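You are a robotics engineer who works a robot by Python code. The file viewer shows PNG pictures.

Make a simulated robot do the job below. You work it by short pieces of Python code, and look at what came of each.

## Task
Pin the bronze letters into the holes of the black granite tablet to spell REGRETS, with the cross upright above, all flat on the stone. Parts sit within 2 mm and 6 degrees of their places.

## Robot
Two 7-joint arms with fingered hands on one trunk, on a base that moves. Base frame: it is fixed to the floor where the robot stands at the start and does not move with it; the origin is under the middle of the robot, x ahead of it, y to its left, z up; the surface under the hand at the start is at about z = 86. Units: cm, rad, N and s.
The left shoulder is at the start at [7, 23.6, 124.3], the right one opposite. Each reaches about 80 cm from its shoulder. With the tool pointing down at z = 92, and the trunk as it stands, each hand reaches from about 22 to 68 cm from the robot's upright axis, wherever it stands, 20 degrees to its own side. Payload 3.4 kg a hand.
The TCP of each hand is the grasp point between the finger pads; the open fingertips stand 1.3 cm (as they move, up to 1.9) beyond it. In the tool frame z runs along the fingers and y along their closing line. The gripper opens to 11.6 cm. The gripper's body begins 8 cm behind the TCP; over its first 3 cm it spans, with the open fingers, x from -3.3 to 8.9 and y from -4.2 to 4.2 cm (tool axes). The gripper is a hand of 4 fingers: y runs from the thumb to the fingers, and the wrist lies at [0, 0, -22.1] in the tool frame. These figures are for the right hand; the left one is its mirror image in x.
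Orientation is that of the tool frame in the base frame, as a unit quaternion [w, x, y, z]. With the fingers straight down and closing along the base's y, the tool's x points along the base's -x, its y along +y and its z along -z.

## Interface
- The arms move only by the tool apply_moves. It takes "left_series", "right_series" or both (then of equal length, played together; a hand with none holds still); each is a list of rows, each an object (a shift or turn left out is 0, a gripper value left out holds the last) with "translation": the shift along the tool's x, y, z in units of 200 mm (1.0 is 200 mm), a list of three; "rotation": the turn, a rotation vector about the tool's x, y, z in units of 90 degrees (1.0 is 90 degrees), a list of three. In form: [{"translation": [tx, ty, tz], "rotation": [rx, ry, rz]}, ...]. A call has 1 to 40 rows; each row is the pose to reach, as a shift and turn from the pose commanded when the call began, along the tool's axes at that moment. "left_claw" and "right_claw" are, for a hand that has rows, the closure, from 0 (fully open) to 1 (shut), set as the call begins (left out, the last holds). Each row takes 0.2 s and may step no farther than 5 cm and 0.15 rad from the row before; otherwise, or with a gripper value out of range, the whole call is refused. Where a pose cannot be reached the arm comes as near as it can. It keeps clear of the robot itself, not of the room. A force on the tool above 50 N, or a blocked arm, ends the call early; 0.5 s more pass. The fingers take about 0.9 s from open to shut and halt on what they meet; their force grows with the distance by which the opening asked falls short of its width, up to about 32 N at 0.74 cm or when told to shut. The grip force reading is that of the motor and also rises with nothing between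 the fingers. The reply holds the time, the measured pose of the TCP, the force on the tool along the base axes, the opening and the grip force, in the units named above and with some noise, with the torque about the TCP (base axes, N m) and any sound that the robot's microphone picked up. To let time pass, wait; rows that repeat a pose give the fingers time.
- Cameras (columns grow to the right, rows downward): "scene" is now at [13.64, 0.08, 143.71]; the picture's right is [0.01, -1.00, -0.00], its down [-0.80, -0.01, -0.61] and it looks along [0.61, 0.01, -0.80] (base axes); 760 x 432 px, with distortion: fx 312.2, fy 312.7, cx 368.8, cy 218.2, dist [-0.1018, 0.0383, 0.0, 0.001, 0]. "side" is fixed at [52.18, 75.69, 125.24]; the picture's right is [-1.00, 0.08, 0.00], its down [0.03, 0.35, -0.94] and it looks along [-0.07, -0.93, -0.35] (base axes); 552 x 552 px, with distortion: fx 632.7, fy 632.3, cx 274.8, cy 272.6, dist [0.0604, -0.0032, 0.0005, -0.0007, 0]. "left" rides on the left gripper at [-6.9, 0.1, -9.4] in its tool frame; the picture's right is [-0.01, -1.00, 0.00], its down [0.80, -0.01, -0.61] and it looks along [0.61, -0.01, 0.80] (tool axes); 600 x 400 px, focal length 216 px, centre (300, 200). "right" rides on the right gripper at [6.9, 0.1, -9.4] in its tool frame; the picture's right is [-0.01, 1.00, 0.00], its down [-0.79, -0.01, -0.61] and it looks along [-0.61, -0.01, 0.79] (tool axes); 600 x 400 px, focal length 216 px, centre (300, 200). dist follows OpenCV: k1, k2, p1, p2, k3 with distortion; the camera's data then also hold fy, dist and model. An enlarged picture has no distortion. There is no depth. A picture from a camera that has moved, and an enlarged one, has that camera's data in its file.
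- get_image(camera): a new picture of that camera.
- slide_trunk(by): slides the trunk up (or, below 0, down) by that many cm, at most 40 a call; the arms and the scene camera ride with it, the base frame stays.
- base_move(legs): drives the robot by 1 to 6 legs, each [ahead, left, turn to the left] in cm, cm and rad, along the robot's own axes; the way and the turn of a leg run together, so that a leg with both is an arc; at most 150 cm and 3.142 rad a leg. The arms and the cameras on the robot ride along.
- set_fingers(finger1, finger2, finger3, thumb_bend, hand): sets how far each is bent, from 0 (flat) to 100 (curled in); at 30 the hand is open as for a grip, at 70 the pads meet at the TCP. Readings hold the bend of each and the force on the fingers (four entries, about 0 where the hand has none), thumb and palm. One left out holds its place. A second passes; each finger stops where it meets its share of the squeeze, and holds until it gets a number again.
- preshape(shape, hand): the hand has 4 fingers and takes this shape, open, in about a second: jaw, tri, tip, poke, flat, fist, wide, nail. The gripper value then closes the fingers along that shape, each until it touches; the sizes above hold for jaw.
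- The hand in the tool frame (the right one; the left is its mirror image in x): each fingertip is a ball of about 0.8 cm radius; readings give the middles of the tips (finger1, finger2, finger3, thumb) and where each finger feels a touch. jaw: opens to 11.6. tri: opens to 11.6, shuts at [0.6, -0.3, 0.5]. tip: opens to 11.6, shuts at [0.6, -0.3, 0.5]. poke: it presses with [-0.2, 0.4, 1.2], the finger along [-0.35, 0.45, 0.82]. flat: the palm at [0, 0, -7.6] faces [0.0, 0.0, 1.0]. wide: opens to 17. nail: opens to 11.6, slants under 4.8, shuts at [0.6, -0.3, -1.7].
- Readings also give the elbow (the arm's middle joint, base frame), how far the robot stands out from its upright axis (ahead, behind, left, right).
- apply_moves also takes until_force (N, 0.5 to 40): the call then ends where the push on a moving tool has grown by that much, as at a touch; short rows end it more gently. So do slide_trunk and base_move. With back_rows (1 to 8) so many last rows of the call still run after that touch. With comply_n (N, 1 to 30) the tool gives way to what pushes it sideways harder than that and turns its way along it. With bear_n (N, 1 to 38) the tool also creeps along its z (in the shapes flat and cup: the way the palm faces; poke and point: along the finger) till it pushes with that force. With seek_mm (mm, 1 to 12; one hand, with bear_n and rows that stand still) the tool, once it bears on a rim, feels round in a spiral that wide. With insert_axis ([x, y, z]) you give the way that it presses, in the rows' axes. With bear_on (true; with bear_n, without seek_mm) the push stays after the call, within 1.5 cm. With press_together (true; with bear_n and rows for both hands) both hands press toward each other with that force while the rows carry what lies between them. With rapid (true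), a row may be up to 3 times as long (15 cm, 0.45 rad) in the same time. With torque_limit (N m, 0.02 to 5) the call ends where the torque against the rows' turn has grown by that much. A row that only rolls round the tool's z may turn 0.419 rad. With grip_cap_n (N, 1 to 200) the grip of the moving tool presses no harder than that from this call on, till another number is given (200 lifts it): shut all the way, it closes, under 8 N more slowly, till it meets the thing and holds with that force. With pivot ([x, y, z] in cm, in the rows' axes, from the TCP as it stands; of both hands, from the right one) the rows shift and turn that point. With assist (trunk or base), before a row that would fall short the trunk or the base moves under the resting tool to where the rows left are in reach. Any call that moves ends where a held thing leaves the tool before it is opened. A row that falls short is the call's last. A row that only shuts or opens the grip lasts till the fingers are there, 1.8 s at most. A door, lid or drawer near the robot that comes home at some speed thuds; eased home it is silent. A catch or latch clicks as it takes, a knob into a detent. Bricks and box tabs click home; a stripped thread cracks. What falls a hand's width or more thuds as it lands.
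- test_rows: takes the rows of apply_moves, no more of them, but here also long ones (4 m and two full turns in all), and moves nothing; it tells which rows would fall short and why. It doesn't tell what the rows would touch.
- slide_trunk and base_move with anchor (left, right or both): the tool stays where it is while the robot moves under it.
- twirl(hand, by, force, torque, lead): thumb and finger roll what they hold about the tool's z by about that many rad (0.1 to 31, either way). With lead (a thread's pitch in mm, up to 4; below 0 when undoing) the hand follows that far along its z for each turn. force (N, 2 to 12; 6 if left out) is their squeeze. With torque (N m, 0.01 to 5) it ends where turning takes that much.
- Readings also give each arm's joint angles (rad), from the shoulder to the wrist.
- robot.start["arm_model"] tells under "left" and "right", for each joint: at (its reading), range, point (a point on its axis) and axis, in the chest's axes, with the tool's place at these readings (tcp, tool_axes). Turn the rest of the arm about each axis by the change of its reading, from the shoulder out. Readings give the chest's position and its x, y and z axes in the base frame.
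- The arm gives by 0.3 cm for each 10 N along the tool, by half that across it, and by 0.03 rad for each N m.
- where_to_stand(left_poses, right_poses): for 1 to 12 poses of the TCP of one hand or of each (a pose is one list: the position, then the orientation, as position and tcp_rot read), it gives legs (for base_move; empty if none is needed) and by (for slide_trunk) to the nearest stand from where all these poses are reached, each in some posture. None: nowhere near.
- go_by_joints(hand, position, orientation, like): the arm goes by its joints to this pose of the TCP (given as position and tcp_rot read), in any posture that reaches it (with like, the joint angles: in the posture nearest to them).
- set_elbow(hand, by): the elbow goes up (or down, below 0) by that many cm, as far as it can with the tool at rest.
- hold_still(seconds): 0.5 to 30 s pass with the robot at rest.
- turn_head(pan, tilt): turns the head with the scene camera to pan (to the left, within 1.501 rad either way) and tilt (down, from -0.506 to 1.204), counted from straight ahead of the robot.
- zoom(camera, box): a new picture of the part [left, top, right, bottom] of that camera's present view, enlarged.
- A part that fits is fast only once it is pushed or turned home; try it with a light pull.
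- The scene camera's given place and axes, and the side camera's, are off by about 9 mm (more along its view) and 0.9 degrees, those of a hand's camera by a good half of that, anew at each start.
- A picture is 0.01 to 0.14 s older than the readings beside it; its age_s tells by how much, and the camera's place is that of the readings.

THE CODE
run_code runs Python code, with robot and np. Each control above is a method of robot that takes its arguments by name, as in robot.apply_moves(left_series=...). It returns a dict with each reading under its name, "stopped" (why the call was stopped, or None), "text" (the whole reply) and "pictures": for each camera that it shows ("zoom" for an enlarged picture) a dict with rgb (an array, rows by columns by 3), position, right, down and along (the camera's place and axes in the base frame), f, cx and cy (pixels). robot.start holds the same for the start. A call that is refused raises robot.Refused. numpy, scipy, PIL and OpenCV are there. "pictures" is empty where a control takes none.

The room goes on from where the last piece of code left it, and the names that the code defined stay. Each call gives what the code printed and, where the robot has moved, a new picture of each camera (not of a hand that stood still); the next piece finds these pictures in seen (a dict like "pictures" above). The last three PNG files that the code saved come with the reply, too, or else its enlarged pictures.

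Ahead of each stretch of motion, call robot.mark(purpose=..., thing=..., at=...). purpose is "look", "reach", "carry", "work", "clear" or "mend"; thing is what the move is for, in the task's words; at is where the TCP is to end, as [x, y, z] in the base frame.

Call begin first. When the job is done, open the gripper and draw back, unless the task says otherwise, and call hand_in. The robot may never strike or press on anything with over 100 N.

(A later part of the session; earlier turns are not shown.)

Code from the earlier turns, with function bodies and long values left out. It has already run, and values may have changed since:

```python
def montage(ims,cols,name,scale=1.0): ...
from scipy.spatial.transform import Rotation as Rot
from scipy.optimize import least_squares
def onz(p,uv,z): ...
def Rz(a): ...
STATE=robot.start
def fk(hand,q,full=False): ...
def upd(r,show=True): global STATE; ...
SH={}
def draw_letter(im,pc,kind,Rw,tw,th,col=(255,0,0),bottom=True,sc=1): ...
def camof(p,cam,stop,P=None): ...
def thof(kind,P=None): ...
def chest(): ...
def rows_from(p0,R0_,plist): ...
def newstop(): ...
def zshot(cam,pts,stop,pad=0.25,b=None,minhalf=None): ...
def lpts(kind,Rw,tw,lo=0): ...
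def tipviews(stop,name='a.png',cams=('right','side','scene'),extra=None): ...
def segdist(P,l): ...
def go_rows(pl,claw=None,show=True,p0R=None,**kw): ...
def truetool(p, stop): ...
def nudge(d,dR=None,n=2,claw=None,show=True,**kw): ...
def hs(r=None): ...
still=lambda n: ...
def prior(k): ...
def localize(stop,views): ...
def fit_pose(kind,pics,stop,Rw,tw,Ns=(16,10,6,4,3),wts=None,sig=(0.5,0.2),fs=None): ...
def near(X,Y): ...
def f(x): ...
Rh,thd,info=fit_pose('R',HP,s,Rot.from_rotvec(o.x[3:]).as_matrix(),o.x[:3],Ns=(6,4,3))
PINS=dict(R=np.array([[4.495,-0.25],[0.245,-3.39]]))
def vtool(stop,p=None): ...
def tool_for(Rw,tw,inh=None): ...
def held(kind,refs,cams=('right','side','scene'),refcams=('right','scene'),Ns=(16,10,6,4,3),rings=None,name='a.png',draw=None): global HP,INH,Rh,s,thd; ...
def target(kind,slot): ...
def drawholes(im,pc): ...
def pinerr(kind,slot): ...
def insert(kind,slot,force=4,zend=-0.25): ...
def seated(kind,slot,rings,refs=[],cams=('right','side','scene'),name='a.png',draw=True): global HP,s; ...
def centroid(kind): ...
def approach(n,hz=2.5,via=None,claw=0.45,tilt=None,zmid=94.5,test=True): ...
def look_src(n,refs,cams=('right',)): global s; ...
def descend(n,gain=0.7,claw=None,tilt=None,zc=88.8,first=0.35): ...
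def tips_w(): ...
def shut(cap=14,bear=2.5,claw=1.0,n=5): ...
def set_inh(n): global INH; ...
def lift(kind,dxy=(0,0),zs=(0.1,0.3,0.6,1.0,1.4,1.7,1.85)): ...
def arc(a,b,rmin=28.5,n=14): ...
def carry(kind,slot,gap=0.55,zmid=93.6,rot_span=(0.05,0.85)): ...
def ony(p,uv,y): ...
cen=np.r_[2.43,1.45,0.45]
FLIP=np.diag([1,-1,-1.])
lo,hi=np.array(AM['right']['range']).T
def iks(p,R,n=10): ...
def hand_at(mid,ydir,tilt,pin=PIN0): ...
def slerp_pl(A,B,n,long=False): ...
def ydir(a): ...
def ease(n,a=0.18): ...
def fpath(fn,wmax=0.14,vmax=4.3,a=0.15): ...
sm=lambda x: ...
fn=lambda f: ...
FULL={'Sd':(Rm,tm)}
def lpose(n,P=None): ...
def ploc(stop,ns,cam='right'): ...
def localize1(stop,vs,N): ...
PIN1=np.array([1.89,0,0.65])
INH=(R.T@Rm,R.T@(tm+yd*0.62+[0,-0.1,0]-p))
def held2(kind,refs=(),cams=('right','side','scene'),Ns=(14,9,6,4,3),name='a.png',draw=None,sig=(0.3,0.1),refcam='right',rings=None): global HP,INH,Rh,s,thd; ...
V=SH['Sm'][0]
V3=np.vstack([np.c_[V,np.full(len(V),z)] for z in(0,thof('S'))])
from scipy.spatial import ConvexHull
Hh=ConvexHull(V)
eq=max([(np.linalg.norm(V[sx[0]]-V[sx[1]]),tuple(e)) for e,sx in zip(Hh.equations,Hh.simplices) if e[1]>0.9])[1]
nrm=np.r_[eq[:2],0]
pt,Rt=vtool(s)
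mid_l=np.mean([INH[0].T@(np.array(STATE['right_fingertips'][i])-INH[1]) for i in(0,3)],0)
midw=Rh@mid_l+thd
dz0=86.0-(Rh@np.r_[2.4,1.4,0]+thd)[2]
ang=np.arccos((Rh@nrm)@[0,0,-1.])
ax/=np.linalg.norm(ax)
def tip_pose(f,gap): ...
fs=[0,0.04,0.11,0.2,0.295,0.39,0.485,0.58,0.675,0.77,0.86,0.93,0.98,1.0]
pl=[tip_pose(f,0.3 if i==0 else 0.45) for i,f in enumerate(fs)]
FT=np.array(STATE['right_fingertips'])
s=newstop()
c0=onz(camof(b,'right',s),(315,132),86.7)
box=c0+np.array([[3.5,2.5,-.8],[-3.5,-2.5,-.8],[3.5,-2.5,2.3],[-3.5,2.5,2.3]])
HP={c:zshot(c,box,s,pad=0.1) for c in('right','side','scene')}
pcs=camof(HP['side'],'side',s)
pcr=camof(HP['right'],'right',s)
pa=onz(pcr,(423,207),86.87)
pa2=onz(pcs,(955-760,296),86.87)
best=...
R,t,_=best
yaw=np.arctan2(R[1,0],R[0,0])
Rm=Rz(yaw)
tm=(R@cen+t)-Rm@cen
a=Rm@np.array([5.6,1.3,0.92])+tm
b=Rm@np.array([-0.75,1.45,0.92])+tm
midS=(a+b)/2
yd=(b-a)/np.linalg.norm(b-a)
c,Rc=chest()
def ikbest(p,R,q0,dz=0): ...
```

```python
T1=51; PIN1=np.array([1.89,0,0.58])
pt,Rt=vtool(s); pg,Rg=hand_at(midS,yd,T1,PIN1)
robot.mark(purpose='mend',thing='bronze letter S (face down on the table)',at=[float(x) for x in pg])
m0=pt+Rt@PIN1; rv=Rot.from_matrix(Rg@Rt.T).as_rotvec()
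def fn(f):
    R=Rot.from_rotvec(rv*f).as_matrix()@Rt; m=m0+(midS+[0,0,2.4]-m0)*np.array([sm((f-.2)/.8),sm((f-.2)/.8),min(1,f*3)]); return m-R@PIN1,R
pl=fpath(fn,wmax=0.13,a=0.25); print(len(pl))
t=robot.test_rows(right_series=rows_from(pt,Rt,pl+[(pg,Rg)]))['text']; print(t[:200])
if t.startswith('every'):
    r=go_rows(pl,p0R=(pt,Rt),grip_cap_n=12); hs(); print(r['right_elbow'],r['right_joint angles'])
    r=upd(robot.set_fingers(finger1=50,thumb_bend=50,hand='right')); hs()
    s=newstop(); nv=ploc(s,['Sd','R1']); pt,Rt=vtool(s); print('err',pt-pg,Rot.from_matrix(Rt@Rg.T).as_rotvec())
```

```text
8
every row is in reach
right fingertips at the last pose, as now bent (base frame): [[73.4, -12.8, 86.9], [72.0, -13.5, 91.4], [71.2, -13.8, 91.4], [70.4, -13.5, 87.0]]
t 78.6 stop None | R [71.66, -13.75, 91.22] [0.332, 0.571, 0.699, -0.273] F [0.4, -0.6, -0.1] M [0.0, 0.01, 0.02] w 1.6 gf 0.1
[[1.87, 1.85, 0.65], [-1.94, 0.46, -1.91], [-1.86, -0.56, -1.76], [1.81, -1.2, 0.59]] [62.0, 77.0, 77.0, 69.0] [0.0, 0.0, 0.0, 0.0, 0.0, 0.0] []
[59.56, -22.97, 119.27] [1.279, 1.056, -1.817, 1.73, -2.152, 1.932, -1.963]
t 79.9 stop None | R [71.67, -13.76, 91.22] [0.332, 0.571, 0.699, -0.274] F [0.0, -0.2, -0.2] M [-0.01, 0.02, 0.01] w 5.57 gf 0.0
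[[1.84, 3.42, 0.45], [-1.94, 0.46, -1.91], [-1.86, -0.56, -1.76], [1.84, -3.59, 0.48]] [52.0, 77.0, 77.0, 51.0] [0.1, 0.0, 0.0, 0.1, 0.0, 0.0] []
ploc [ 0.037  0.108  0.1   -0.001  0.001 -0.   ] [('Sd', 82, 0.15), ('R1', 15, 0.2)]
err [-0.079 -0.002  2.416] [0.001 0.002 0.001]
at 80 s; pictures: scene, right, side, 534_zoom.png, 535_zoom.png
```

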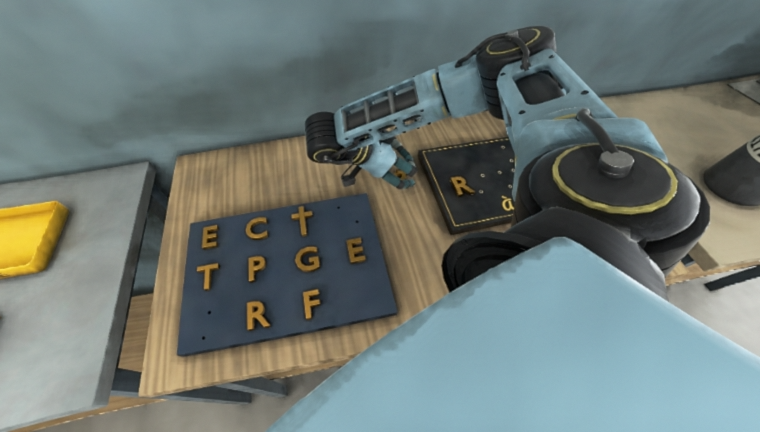

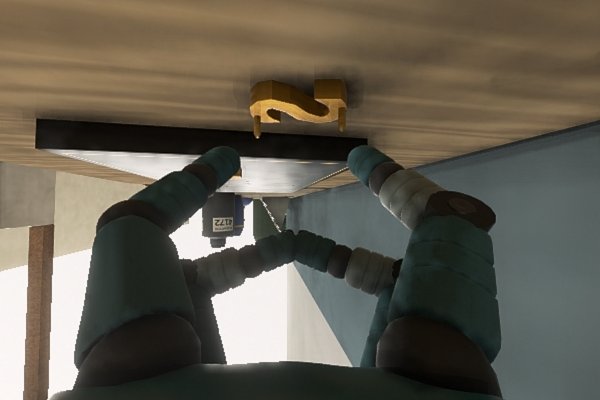

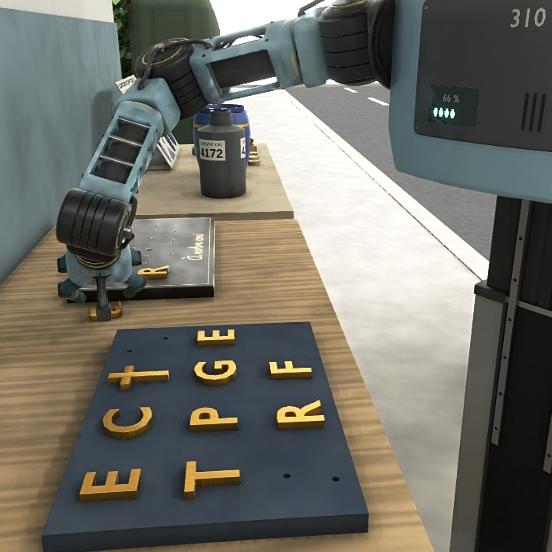

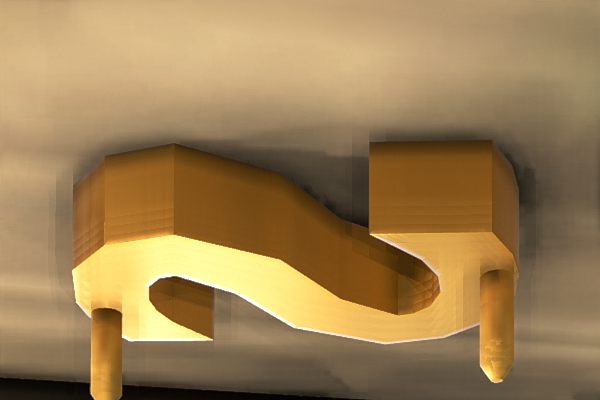

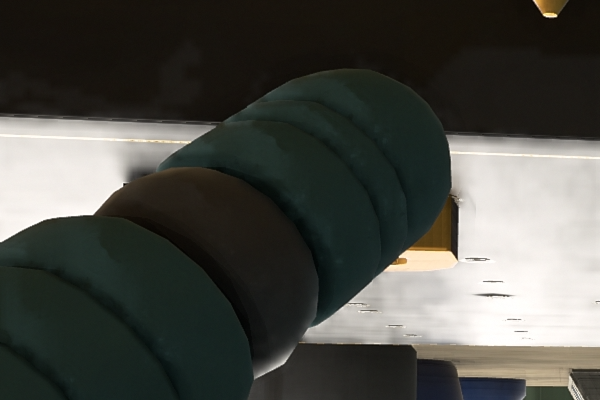

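```python
h=(pt-pg)[2]; hs_=[h-0.1,h-0.3]+list(np.arange(h-0.65,0.35,-0.35))+[0.25,0.12,0.02,-0.03]
pl=[(np.r_[pt[:2]+(pg-pt)[:2]*min(1,(i+1)/3)*0.8,pg[2]+hh],Rg) for i,hh in enumerate(hs_)]
r=go_rows(pl,p0R=(pt,Rt),until_force=2.5); hs()
s=newstop(); nv=ploc(s,['Sd']); pt,Rt=vtool(s); print('err',pt-pg); print([Rm.T@(t_-tm) for t_ in tips_w()[[0,3]]]); tipviews(s,cams=('right',))
```

```text
t 82.4 stop None | R [71.83, -13.89, 88.71] [0.332, 0.571, 0.699, -0.274] F [0.3, -0.7, 0.4] M [-0.01, -0.03, 0.02] w 5.89 gf 0.1
[[1.95, 3.69, 0.49], [-1.94, 0.46, -1.91], [-1.86, -0.56, -1.76], [1.82, -3.69, 0.49]] [50.0, 77.0, 77.0, 51.0] [0.0, 0.0, 0.0, 0.0, 0.0, 0.1] []
ploc [-0.134  0.033  0.054  0.    -0.001 -0.   ] [('Sd', 90, 0.26)]
err [ 0.105 -0.018 -0.009]
[array([-1.36 ,  1.39 ,  0.912]), array([6.019, 1.304, 1.031])]
at 82 s; pictures: scene, right, side, a.png
```

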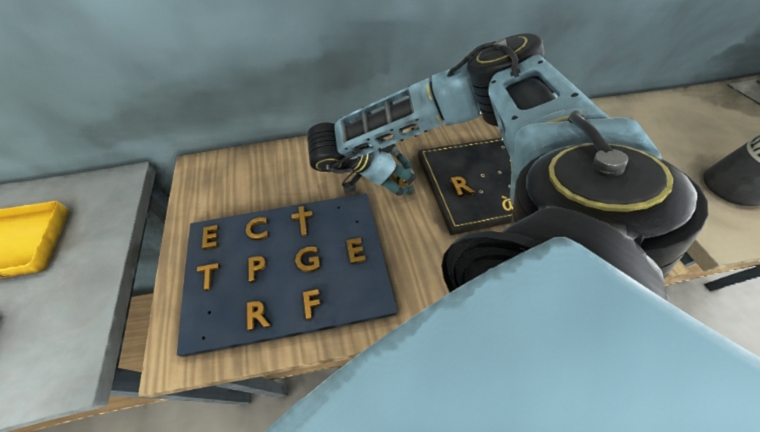

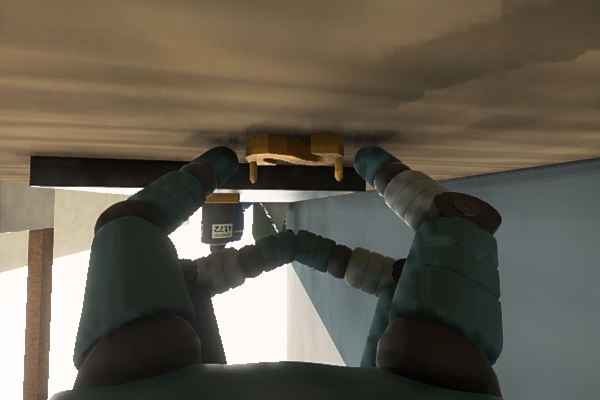

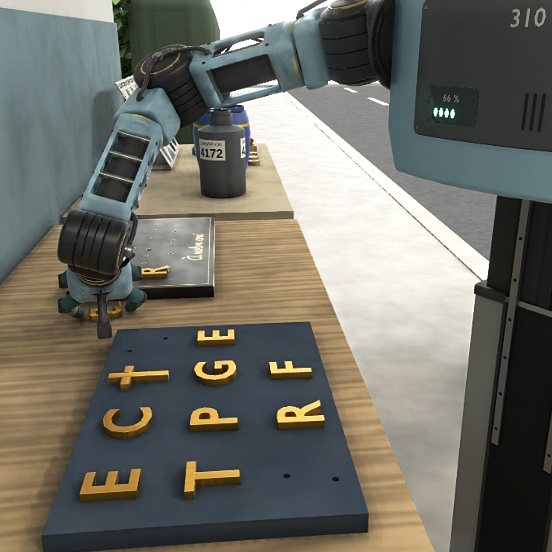

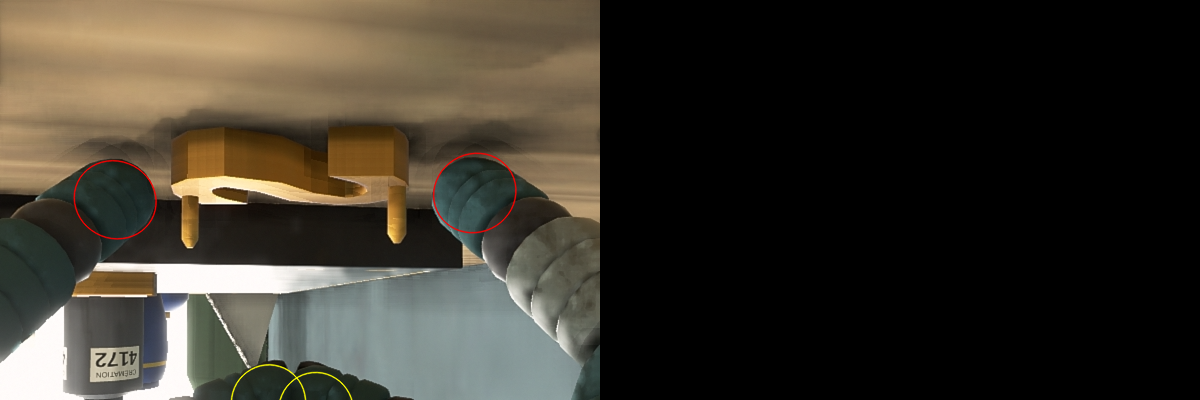

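```python
r=upd(robot.set_fingers(finger1=68,thumb_bend=68,hand='right')); hs()
r=nudge([0,0,-0.16],n=3); hs()
p,R=vtool(s); FT=np.array(STATE['right_fingertips']); INH=(R.T@Rm,R.T@(tm-p)); 
ml=INH[0].T@((FT[0]+FT[3])/2-INH[1]); INH=(INH[0],INH[1]+INH[0]@np.array([ml[0]-2.44,0,0]))
nv=held2('Sm',refs=['R1'],cams=('right',),Ns=(20,14,9,6,4,3)); tipviews(s,'b.png',cams=('right',))
```

```text
t 83.7 stop None | R [71.72, -13.89, 88.8] [0.334, 0.57, 0.699, -0.274] F [-1.4, -0.5, 3.7] M [-0.05, 0.1, 0.0] w 4.55 gf 5.3
[[1.88, 3.45, 0.65], [-1.94, 0.46, -1.91], [-1.86, -0.56, -1.76], [1.92, -2.59, 0.84]] [51.0, 77.0, 77.0, 62.0] [3.9, 0.1, 0.1, 0.0, 6.6, 0.0] ['right_touch: [[1.87, 2.85, 0.68], -, -, [2.04, -2.29, 1.2]]']
t 84.3 stop None | R [71.72, -13.88, 88.79] [0.335, 0.571, 0.697, -0.274] F [-1.0, 1.2, 5.7] M [0.06, 0.11, -0.03] w 4.55 gf 6.5
[[1.88, 3.45, 0.65], [-1.94, 0.46, -1.91], [-1.86, -0.56, -1.76], [1.81, -2.66, 0.76]] [51.0, 77.0, 77.0, 62.0] [4.6, 0.0, 0.1, 0.0, 8.3, 0.0] ['right_touch: [[2.05, 3.06, 0.75], -, -, [2.04, -2.36, 1.25]]']
ploc [ 0.005 -0.007  0.002  0.     0.     0.   ] [('R1', 24, 1.58)]
letter [ 74.029 -11.032  86.037] rv [ 0.003  0.003 -2.898] {'right': (89, 0.17)} 
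 slip in hand [-0.002  0.02  -0.101] [-0.016  0.002 -0.011] tool [ 71.732 -13.763  88.813]
 tips in letter frame [[-0.59, 1.57, 0.91], [5.52, 1.44, 0.9]]
at 84 s; pictures: scene, right, side, a.png, b.png
```

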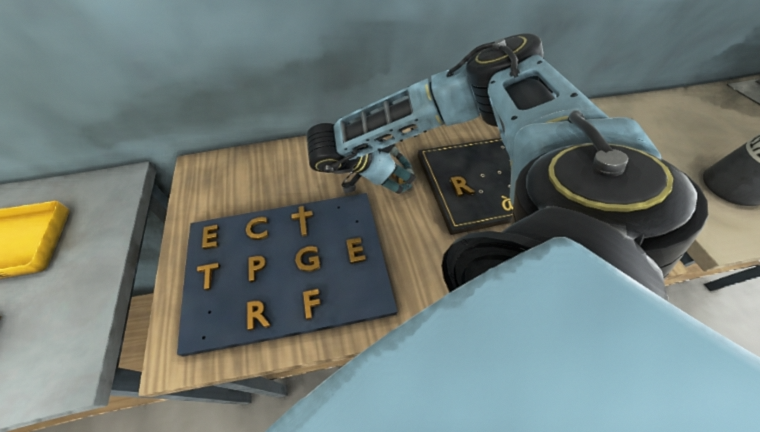

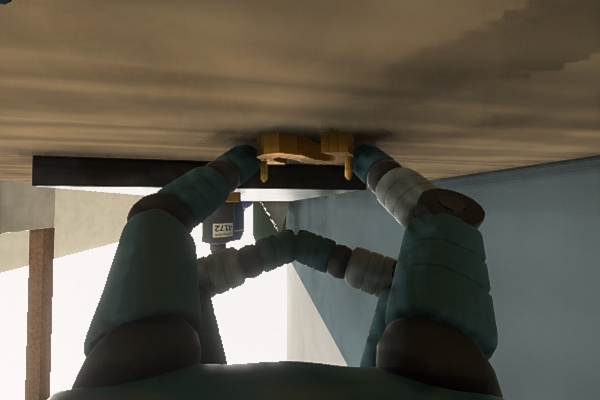

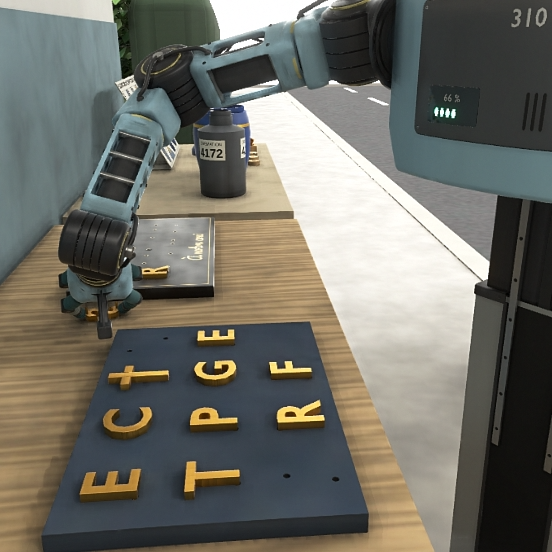

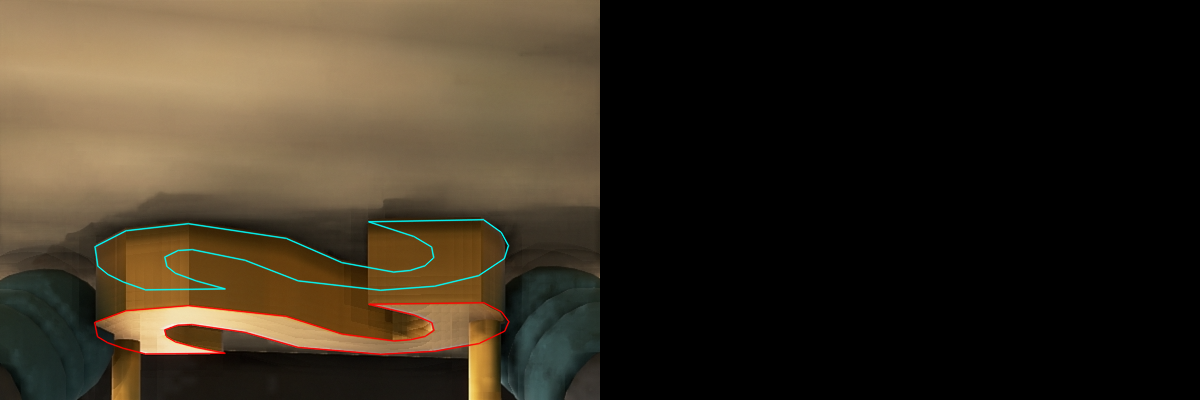

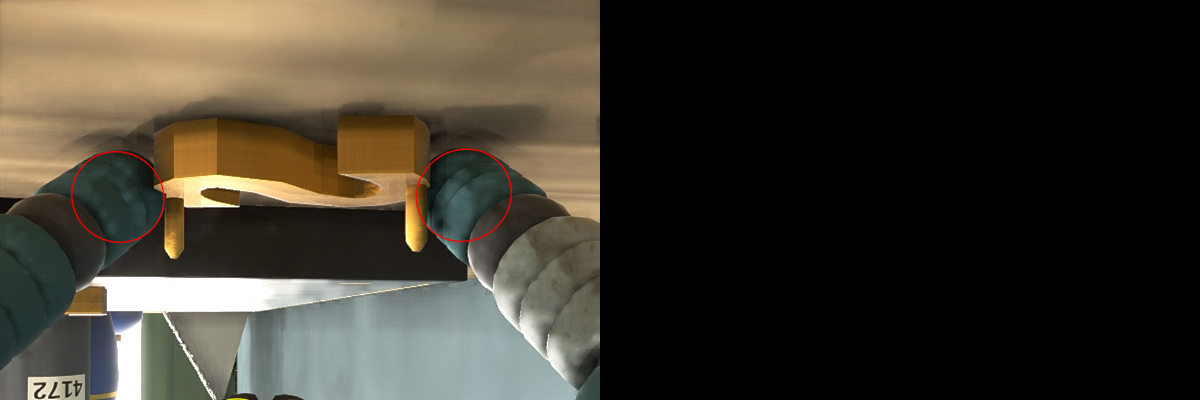

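```python
pt,Rt=vtool(s); mid_l=np.mean([INH[0].T@(np.array(STATE['right_fingertips'][i])-INH[1]) for i in(0,3)],0)
midw=Rh@mid_l+thd; dz0=86.0-(Rh@np.r_[2.4,1.4,0]+thd)[2]; print('height bias',dz0)
ax=np.cross(Rh@nrm,[0,0,-1.]); ax/=np.linalg.norm(ax)
ANG=np.radians(87)
def tip_pose(f,gap):
    R=Rot.from_rotvec(ax*ANG*f).as_matrix()@Rh; R=Rz(-0.2*f)@R; t=midw+np.array([0.8,0.8,0])*f-R@mid_l
    t[2]+=86.0-dz0+gap-(V3@R.T+t)[:,2].min(); return tool_for(R,t)
fs=[0,0.04,0.12,0.21,0.305,0.40,0.495,0.59,0.685,0.78,0.87,0.95,1.0]
pl=[tip_pose(f,0.35 if i==0 else 0.5) for i,f in enumerate(fs)]
FT=np.array(STATE['right_fingertips']); print(FT@pl[-1][1].T+pl[-1][0])
t=robot.test_rows(right_series=rows_from(pt,Rt,pl))['text']; print(t[:100])
if t.startswith('every'):
    r=go_rows(pl,p0R=(pt,Rt)); hs(); print(r['right_elbow'],r['right_joint angles'])
    if not r['stopped']:
        nv=held2('Sm',cams=('right',)); print('lowest',(V3@Rh.T+thd)[:,2].min(),'normal',Rh@nrm,tips_w()); tipviews(s,'b.png')
```

```text
height bias -0.02909893853266965
[[ 75.853 -12.343  87.945]
 [ 72.789 -16.887  87.731]
 [ 71.773 -16.717  87.64 ]
 [ 69.747 -12.232  87.713]]
every row is in reach
right fingertips at the last pose, as now bent (base frame): [[75.9, -12.4, 87
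t 87.7 stop None | R [72.25, -14.35, 87.22] [-0.2, 0.679, 0.674, 0.213] F [0.2, -0.1, -0.6] M [-0.03, 0.02, 0.04] w 4.49 gf 4.1
[[1.86, 3.51, 0.75], [-1.94, 0.46, -1.91], [-1.86, -0.56, -1.76], [1.95, -2.55, 0.77]] [51.0, 77.0, 77.0, 62.0] [3.9, 0.1, 0.0, 0.0, 3.8, 0.0] ['right_touch: [[2.04, 2.88, 0.74], -, -, [1.92, -1.96, 0.95]]']
[46.26, -37.16, 119.63] [2.056, 1.84, -2.52, 1.628, -1.072, 0.89, -3.011]
letter [ 75.012 -11.311  89.001] rv [ 0.071  2.036 -2.348] {'right': (35, 0.05)} 
 slip in hand [0.001 0.047 0.16 ] [ 0.007 -0.059  0.001] tool [ 72.162 -14.413  87.154]
 tips in letter frame [[-0.6, 1.55, 0.97], [5.45, 1.28, 0.88]]
lowest 86.12995820666985 normal [-0.005 -0.141 -0.99 ] [[ 75.688 -12.497  87.643]
 [ 72.577 -17.096  87.658]
 [ 71.561 -16.932  87.559]
 [ 69.63  -12.334  87.558]]
at 88 s; pictures: scene, right, side, a.png, b.png
```

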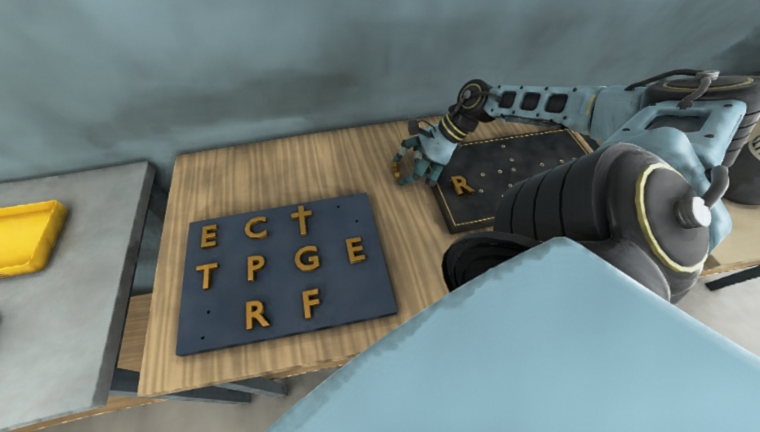

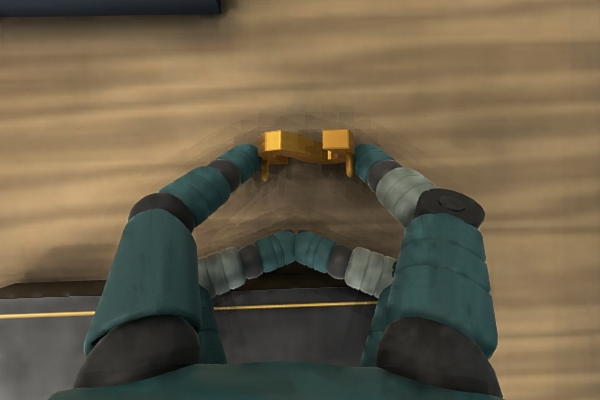

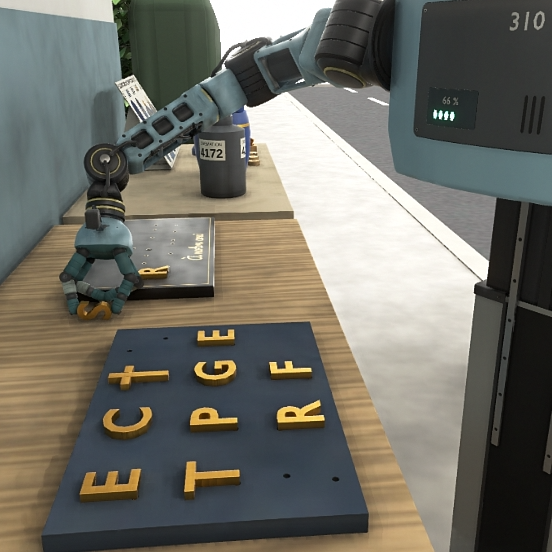

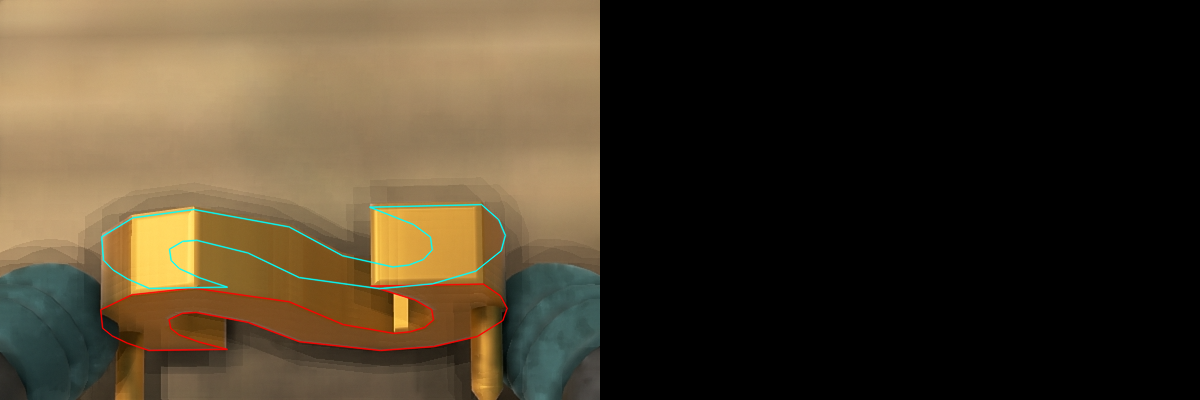

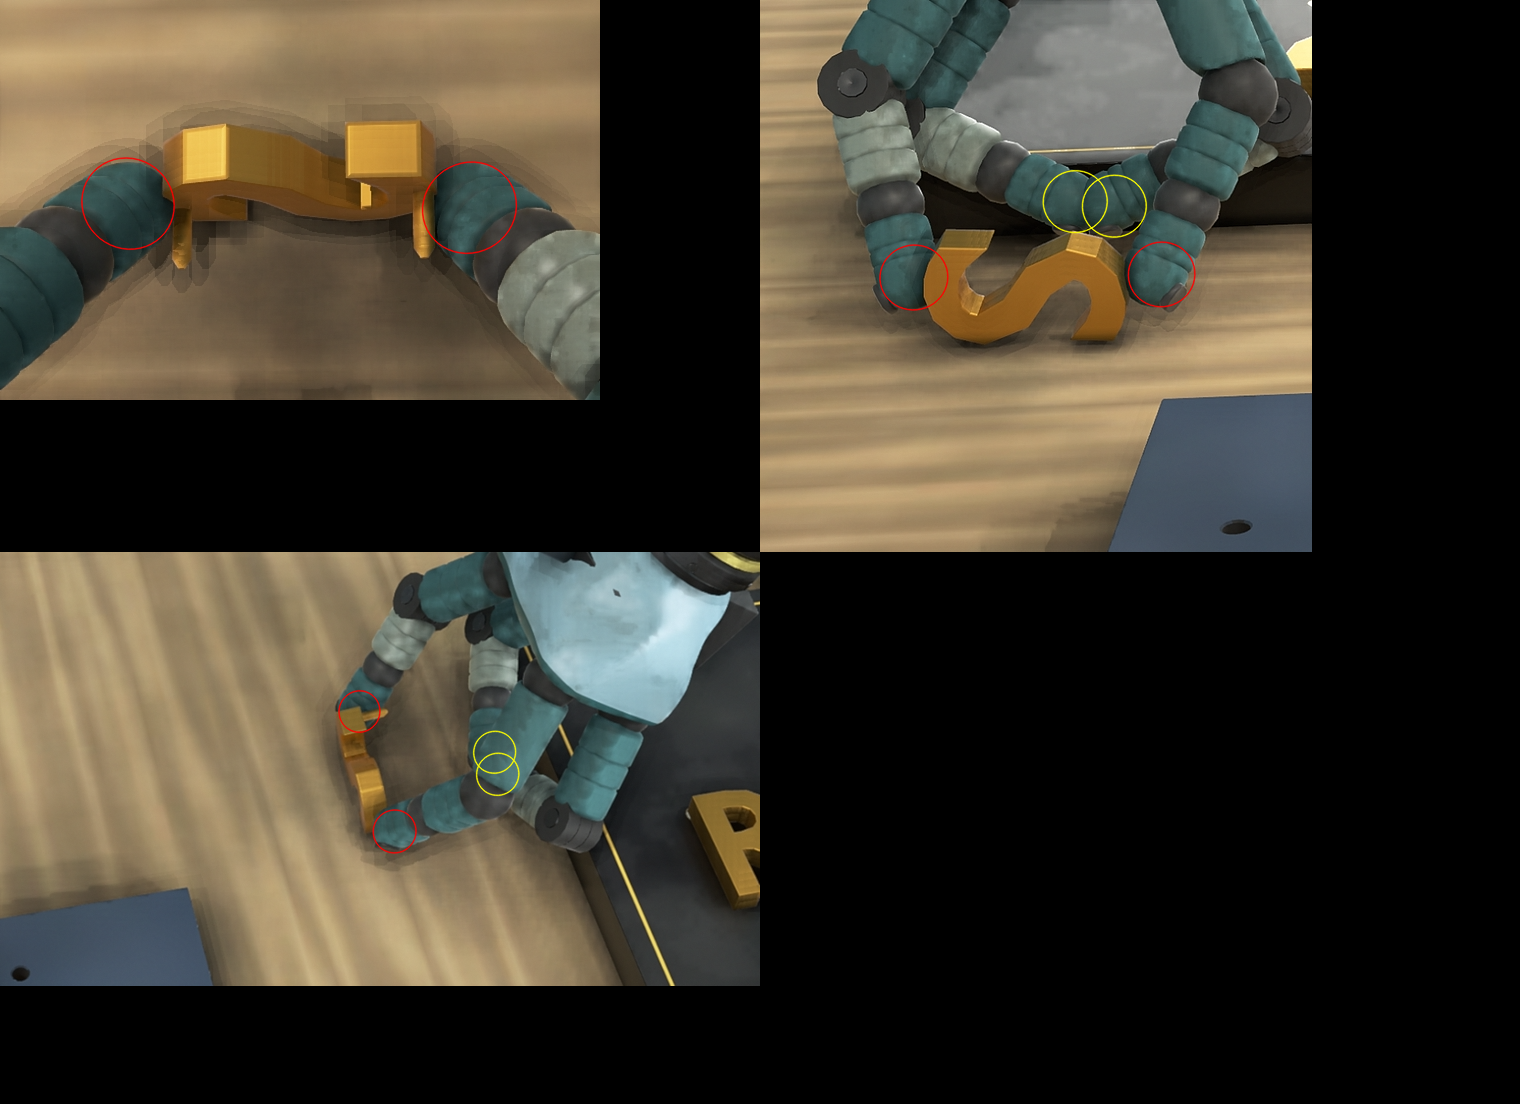

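```python
pt,Rt=vtool(s); mid_l=np.mean([INH[0].T@(np.array(STATE['right_fingertips'][i])-INH[1]) for i in(0,3)],0); midw=Rh@mid_l+thd
ax=np.cross(Rh@nrm,[0,0,-1.]); ax/=np.linalg.norm(ax)
def stp(f,gap):
    R=Rz(-0.1*f)@Rot.from_rotvec(ax*np.radians(6.5)*f).as_matrix()@Rh; t=midw-R@mid_l
    t[2]+=86.0+gap-(V3@R.T+t)[:,2].min(); return tool_for(R,t)
pl=[stp(.3,0.16),stp(.7,0.16),stp(1,0.1),stp(1,0.02),stp(1,-0.06),stp(1,-0.13),stp(1,-0.2)]
FT=np.array(STATE['right_fingertips']); print(FT@pl[-1][1].T+pl[-1][0])
t=robot.test_rows(right_series=rows_from(pt,Rt,pl))['text']; print(t[:200])
if t.startswith('every'):
    r=go_rows(pl,p0R=(pt,Rt),until_force=2); hs(); print(r['right_joint angles'])
    nv=held2('Sm',cams=('right',)); print('lowest',(V3@Rh.T+thd)[:,2].min(),'normal',Rh@nrm,tips_w()); tipviews(s,'b.png')
```

```text
[[ 75.664 -12.804  87.221]
 [ 72.114 -17.041  86.704]
 [ 71.12  -16.767  86.619]
 [ 69.654 -12.027  87.13 ]]
right hand would fall short: row 3, 4, 5, 6, 7 (row 3: joint 3, 7 at its end (1 is at the shoulder); short by 0.3 cm and 0.052 rad; another posture of the arm reaches the last pose; with assist the ro
at 88 s; pictures: scene, side
```

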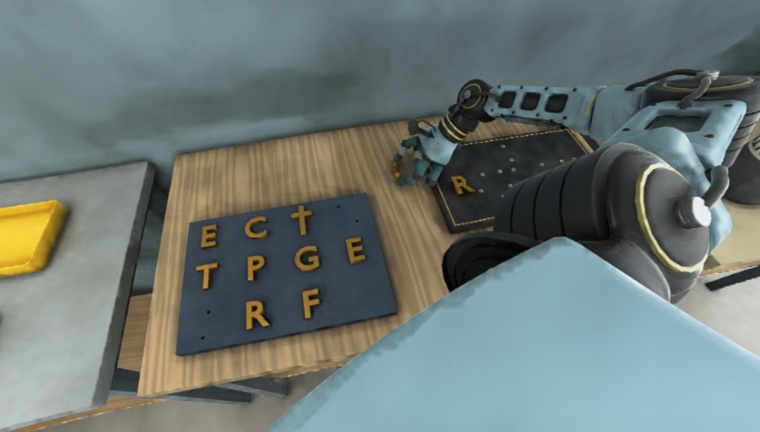

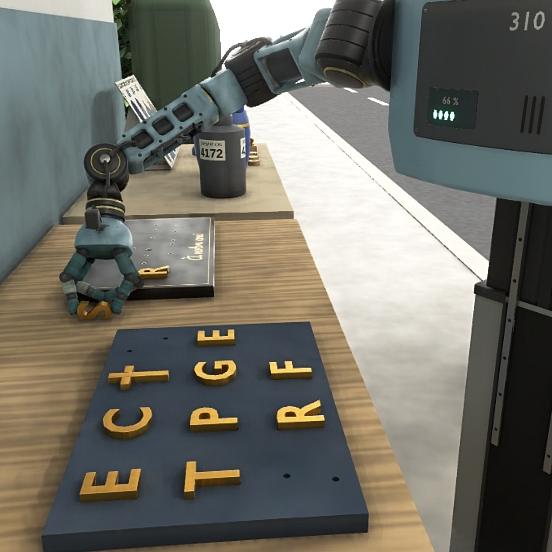

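```python
def stp(f,gap,deg,sh,yw):
    R=Rz(yw*f)@Rot.from_rotvec(ax*np.radians(deg)*f).as_matrix()@Rh; t=midw+np.array(sh)*f-R@mid_l
    t[2]+=86.0+gap-(V3@R.T+t)[:,2].min(); return tool_for(R,t)
for deg,sh,yw in [(3.5,[0,0,0],0),(3.5,[0,1.5,0],0),(3.5,[0.8,1.5,0],-0.08),(2,[0,1.5,0],0),(0,[0,0,0],0)]:
    pl=[stp(f,g,deg,sh,yw) for f,g in [(.25,0.25),(.7,0.25),(1,0.17),(1,0.05),(1,-0.04),(1,-0.12),(1,-0.2)]]
    t=robot.test_rows(right_series=rows_from(pt,Rt,pl))['text']; print(deg,sh,t[:150])
    if t.startswith('every'): break
if t.startswith('every'):
    r=go_rows(pl,p0R=(pt,Rt),until_force=2); hs(); print(r['right_joint angles'])
    nv=held2('Sm',cams=('right',)); print('lowest',(V3@Rh.T+thd)[:,2].min(),'normal',Rh@nrm,tips_w()); tipviews(s,'b.png')
```

```text
3.5 [0, 0, 0] right hand would fall short: row 3, 4, 5, 6, 7 (row 3: joint 3, 7 at its end (1 is at the shoulder); short by 0.3 cm and 0.035 rad; another posture of
3.5 [0, 1.5, 0] right hand would fall short: row 2, 3, 4, 5, 6, 7 (row 2: joint 3, 7 at its end (1 is at the shoulder); short by 0.4 cm and 0.017 rad; another posture
3.5 [0.8, 1.5, 0] every row is in reach
right fingertips at the last pose, as now bent (base frame): [[76.7, -11.2, 87.4], [73.2, -15.4, 87.1], [72.3, -15.3, 87.0], [70
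t 89.6 stop None | R [73.01, -12.8, 86.84] [-0.21, 0.701, 0.637, 0.245] F [-0.3, -0.2, -1.3] M [0.05, 0.02, -0.05] w 4.49 gf 3.5
[[1.86, 3.51, 0.75], [-1.94, 0.46, -1.91], [-1.86, -0.56, -1.76], [1.95, -2.55, 0.77]] [51.0, 77.0, 77.0, 62.0] [3.8, 0.0, 0.0, 0.0, 3.8, 0.0] ['right_touch: [[1.98, 2.87, 0.76], -, -, [1.88, -1.88, 0.92]]']
[2.002, 1.801, -2.529, 1.635, -0.946, 0.771, -3.018]
letter [ 76.141 -10.142  88.915] rv [-0.162 -2.13   2.259] {'right': (32, 0.05)} 
 slip in hand [ 0.01   0.006 -0.015] [ 0.002  0.021 -0.   ] tool [ 73.035 -12.829  86.847]
 tips in letter frame [[-0.6, 1.55, 0.98], [5.46, 1.29, 0.87]]
lowest 86.02293601492444 normal [-0.012 -0.055 -0.998] [[ 76.713 -11.265  87.455]
 [ 73.212 -15.565  87.177]
 [ 72.214 -15.307  87.09 ]
 [ 70.693 -10.566  87.387]]
at 90 s; pictures: scene, right, side, a.png, b.png
```

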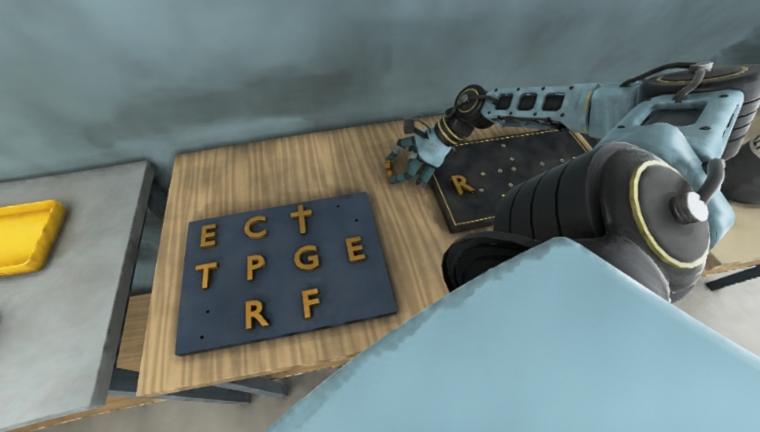

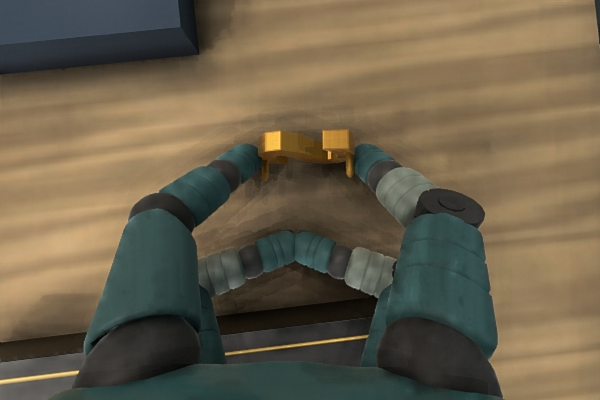

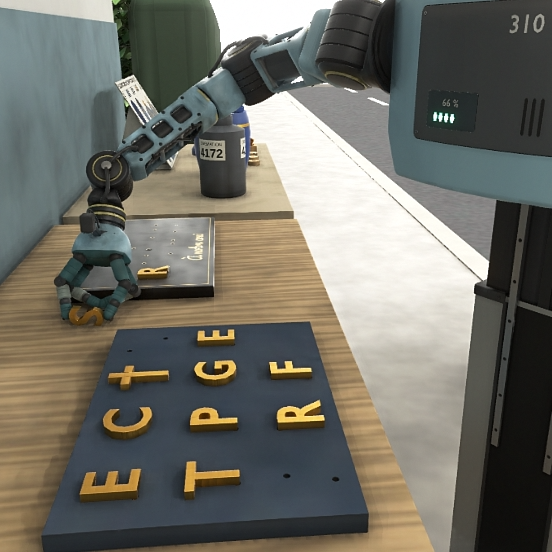

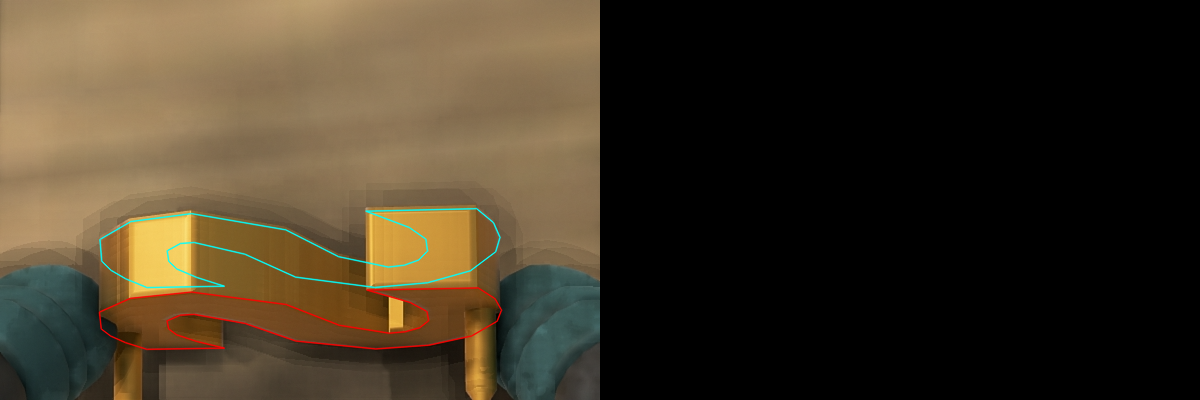

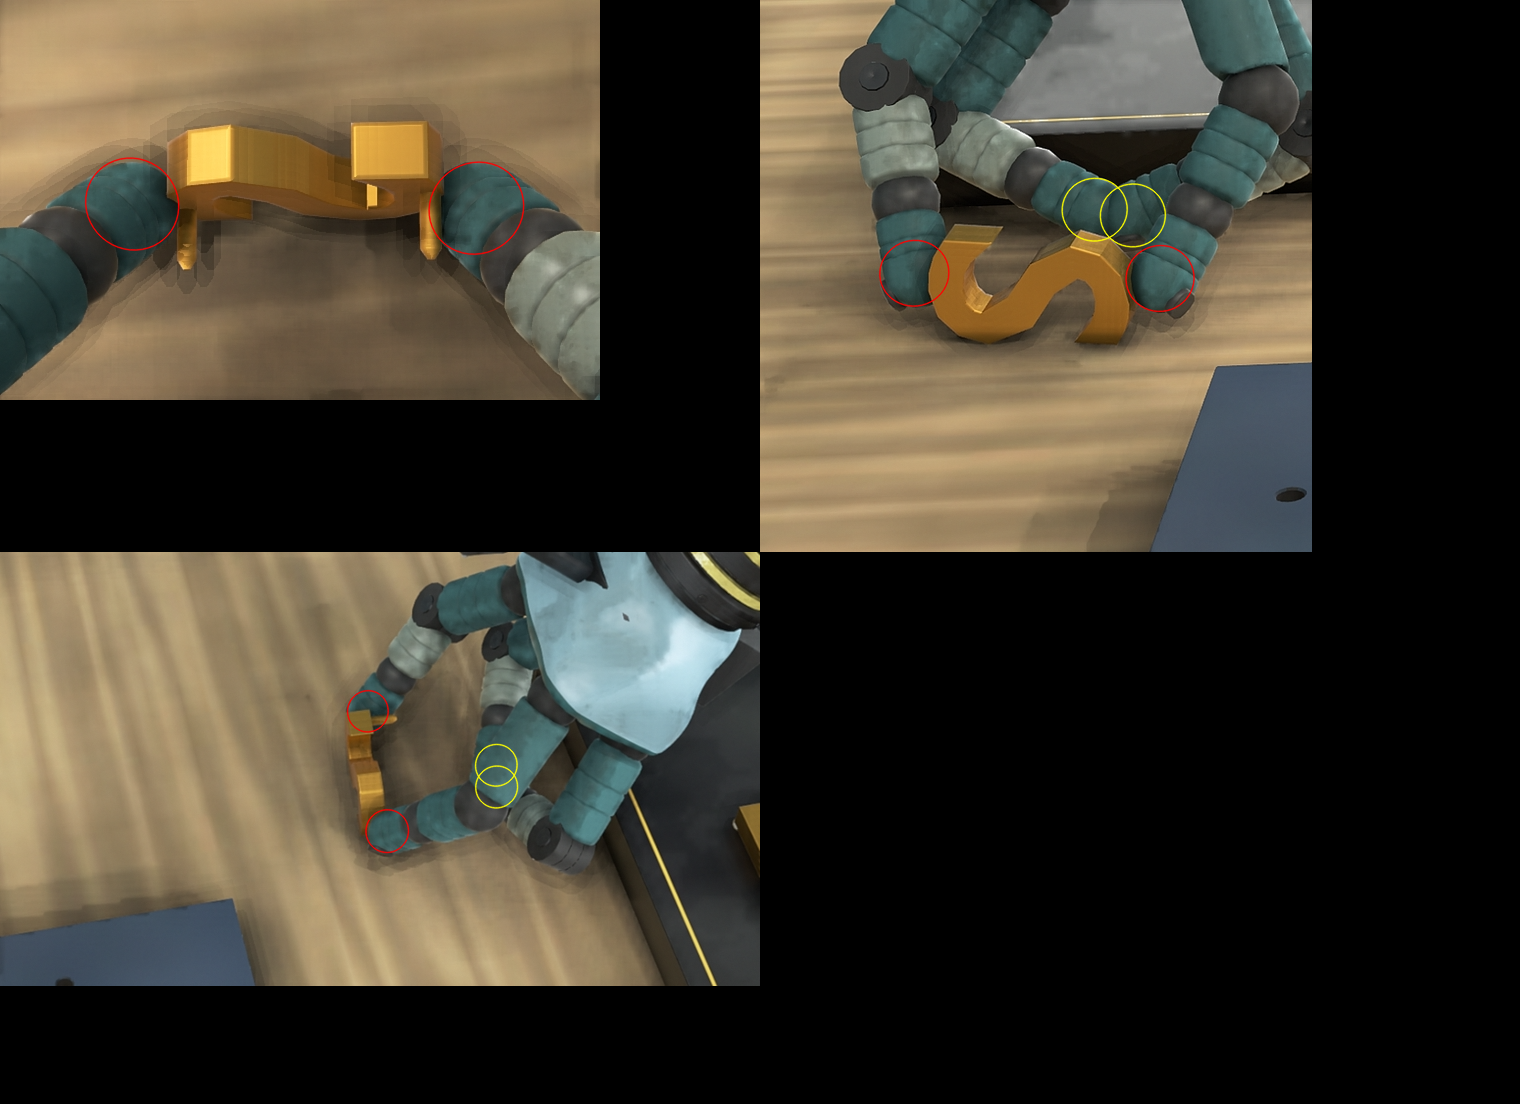

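```python
def m2t(R,t): return R@FLIP,t+R@np.array([0,0,thof('S')])
Rs,ts=m2t(Rh,thd); HS={c:zshot(c,lpts('S',Rs,ts,-1.2),s,pad=0.4) for c in('side','scene')}
Rs2,ts2,info=fit_pose('S',HS,s,Rs,ts,Ns=(16,10,6),sig=(0.1,0.02)); V3s=V3*[1,-1,1]
low=(V3s@Rs2.T+ts2)[:,2].min(); print(info,ts2-ts,'low',low)
r=nudge([0,0,-np.clip(low-86.0+0.04,0.04,0.2)],n=2,until_force=2); hs()
r=upd(robot.set_fingers(finger1=44,thumb_bend=53,hand='right')); hs()
s=newstop(); HS={c:zshot(c,lpts('S',Rs,ts,-1.2),s,pad=0.5) for c in('side','scene','right')}
Rs,ts,info=fit_pose('S',{c:HS[c] for c in('side','scene')},s,Rs2,ts2,Ns=(16,10,6),sig=(0.2,0.1)); print(info,Rs,ts,(V3s@Rs.T+ts)[:,2].min())
montage([draw_letter(np.array(HS[c]['rgb']).astype(np.uint8).copy(),camof(HS[c],c,s),'S',Rs,ts,thof('S')) for c in HS],2,'a.png')
```

```text
{'side': (81, 0.22), 'scene': (15, 0.41)} [-0.052 -0.018 -0.039] low 85.951114547796
t 90.4 stop None | R [73.01, -12.78, 86.8] [-0.209, 0.701, 0.637, 0.241] F [0.0, 0.5, -0.3] M [0.03, 0.04, 0.02] w 4.51 gf 3.8
[[1.86, 3.51, 0.75], [-1.94, 0.46, -1.91], [-1.86, -0.56, -1.76], [1.95, -2.55, 0.77]] [51.0, 77.0, 77.0, 62.0] [3.7, 0.0, 0.0, 0.1, 4.0, 0.0] ['right_touch: [[2.05, 2.91, 0.68], -, -, [1.79, -2.03, 0.89]]']
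t 91.8 stop None | R [72.99, -12.75, 86.83] [-0.209, 0.701, 0.638, 0.24] F [0.3, -0.5, -0.7] M [0.0, -0.02, -0.02] w 6.37 gf 0.1
[[1.91, 4.58, 0.5], [-1.94, 0.46, -1.91], [-1.86, -0.56, -1.76], [1.94, -3.37, 0.51]] [44.0, 77.0, 77.0, 53.0] [0.0, 0.0, 0.0, 0.0, 0.0, 0.0] []
{'side': (59, 0.2), 'scene': (15, 0.72)} [[-0.994 -0.065  0.082]
 [ 0.081  0.01   0.997]
 [-0.066  0.998 -0.004]] [ 76.003 -11.131  88.853] 85.91823246057143
at 92 s; pictures: scene, right, side, a.png
```

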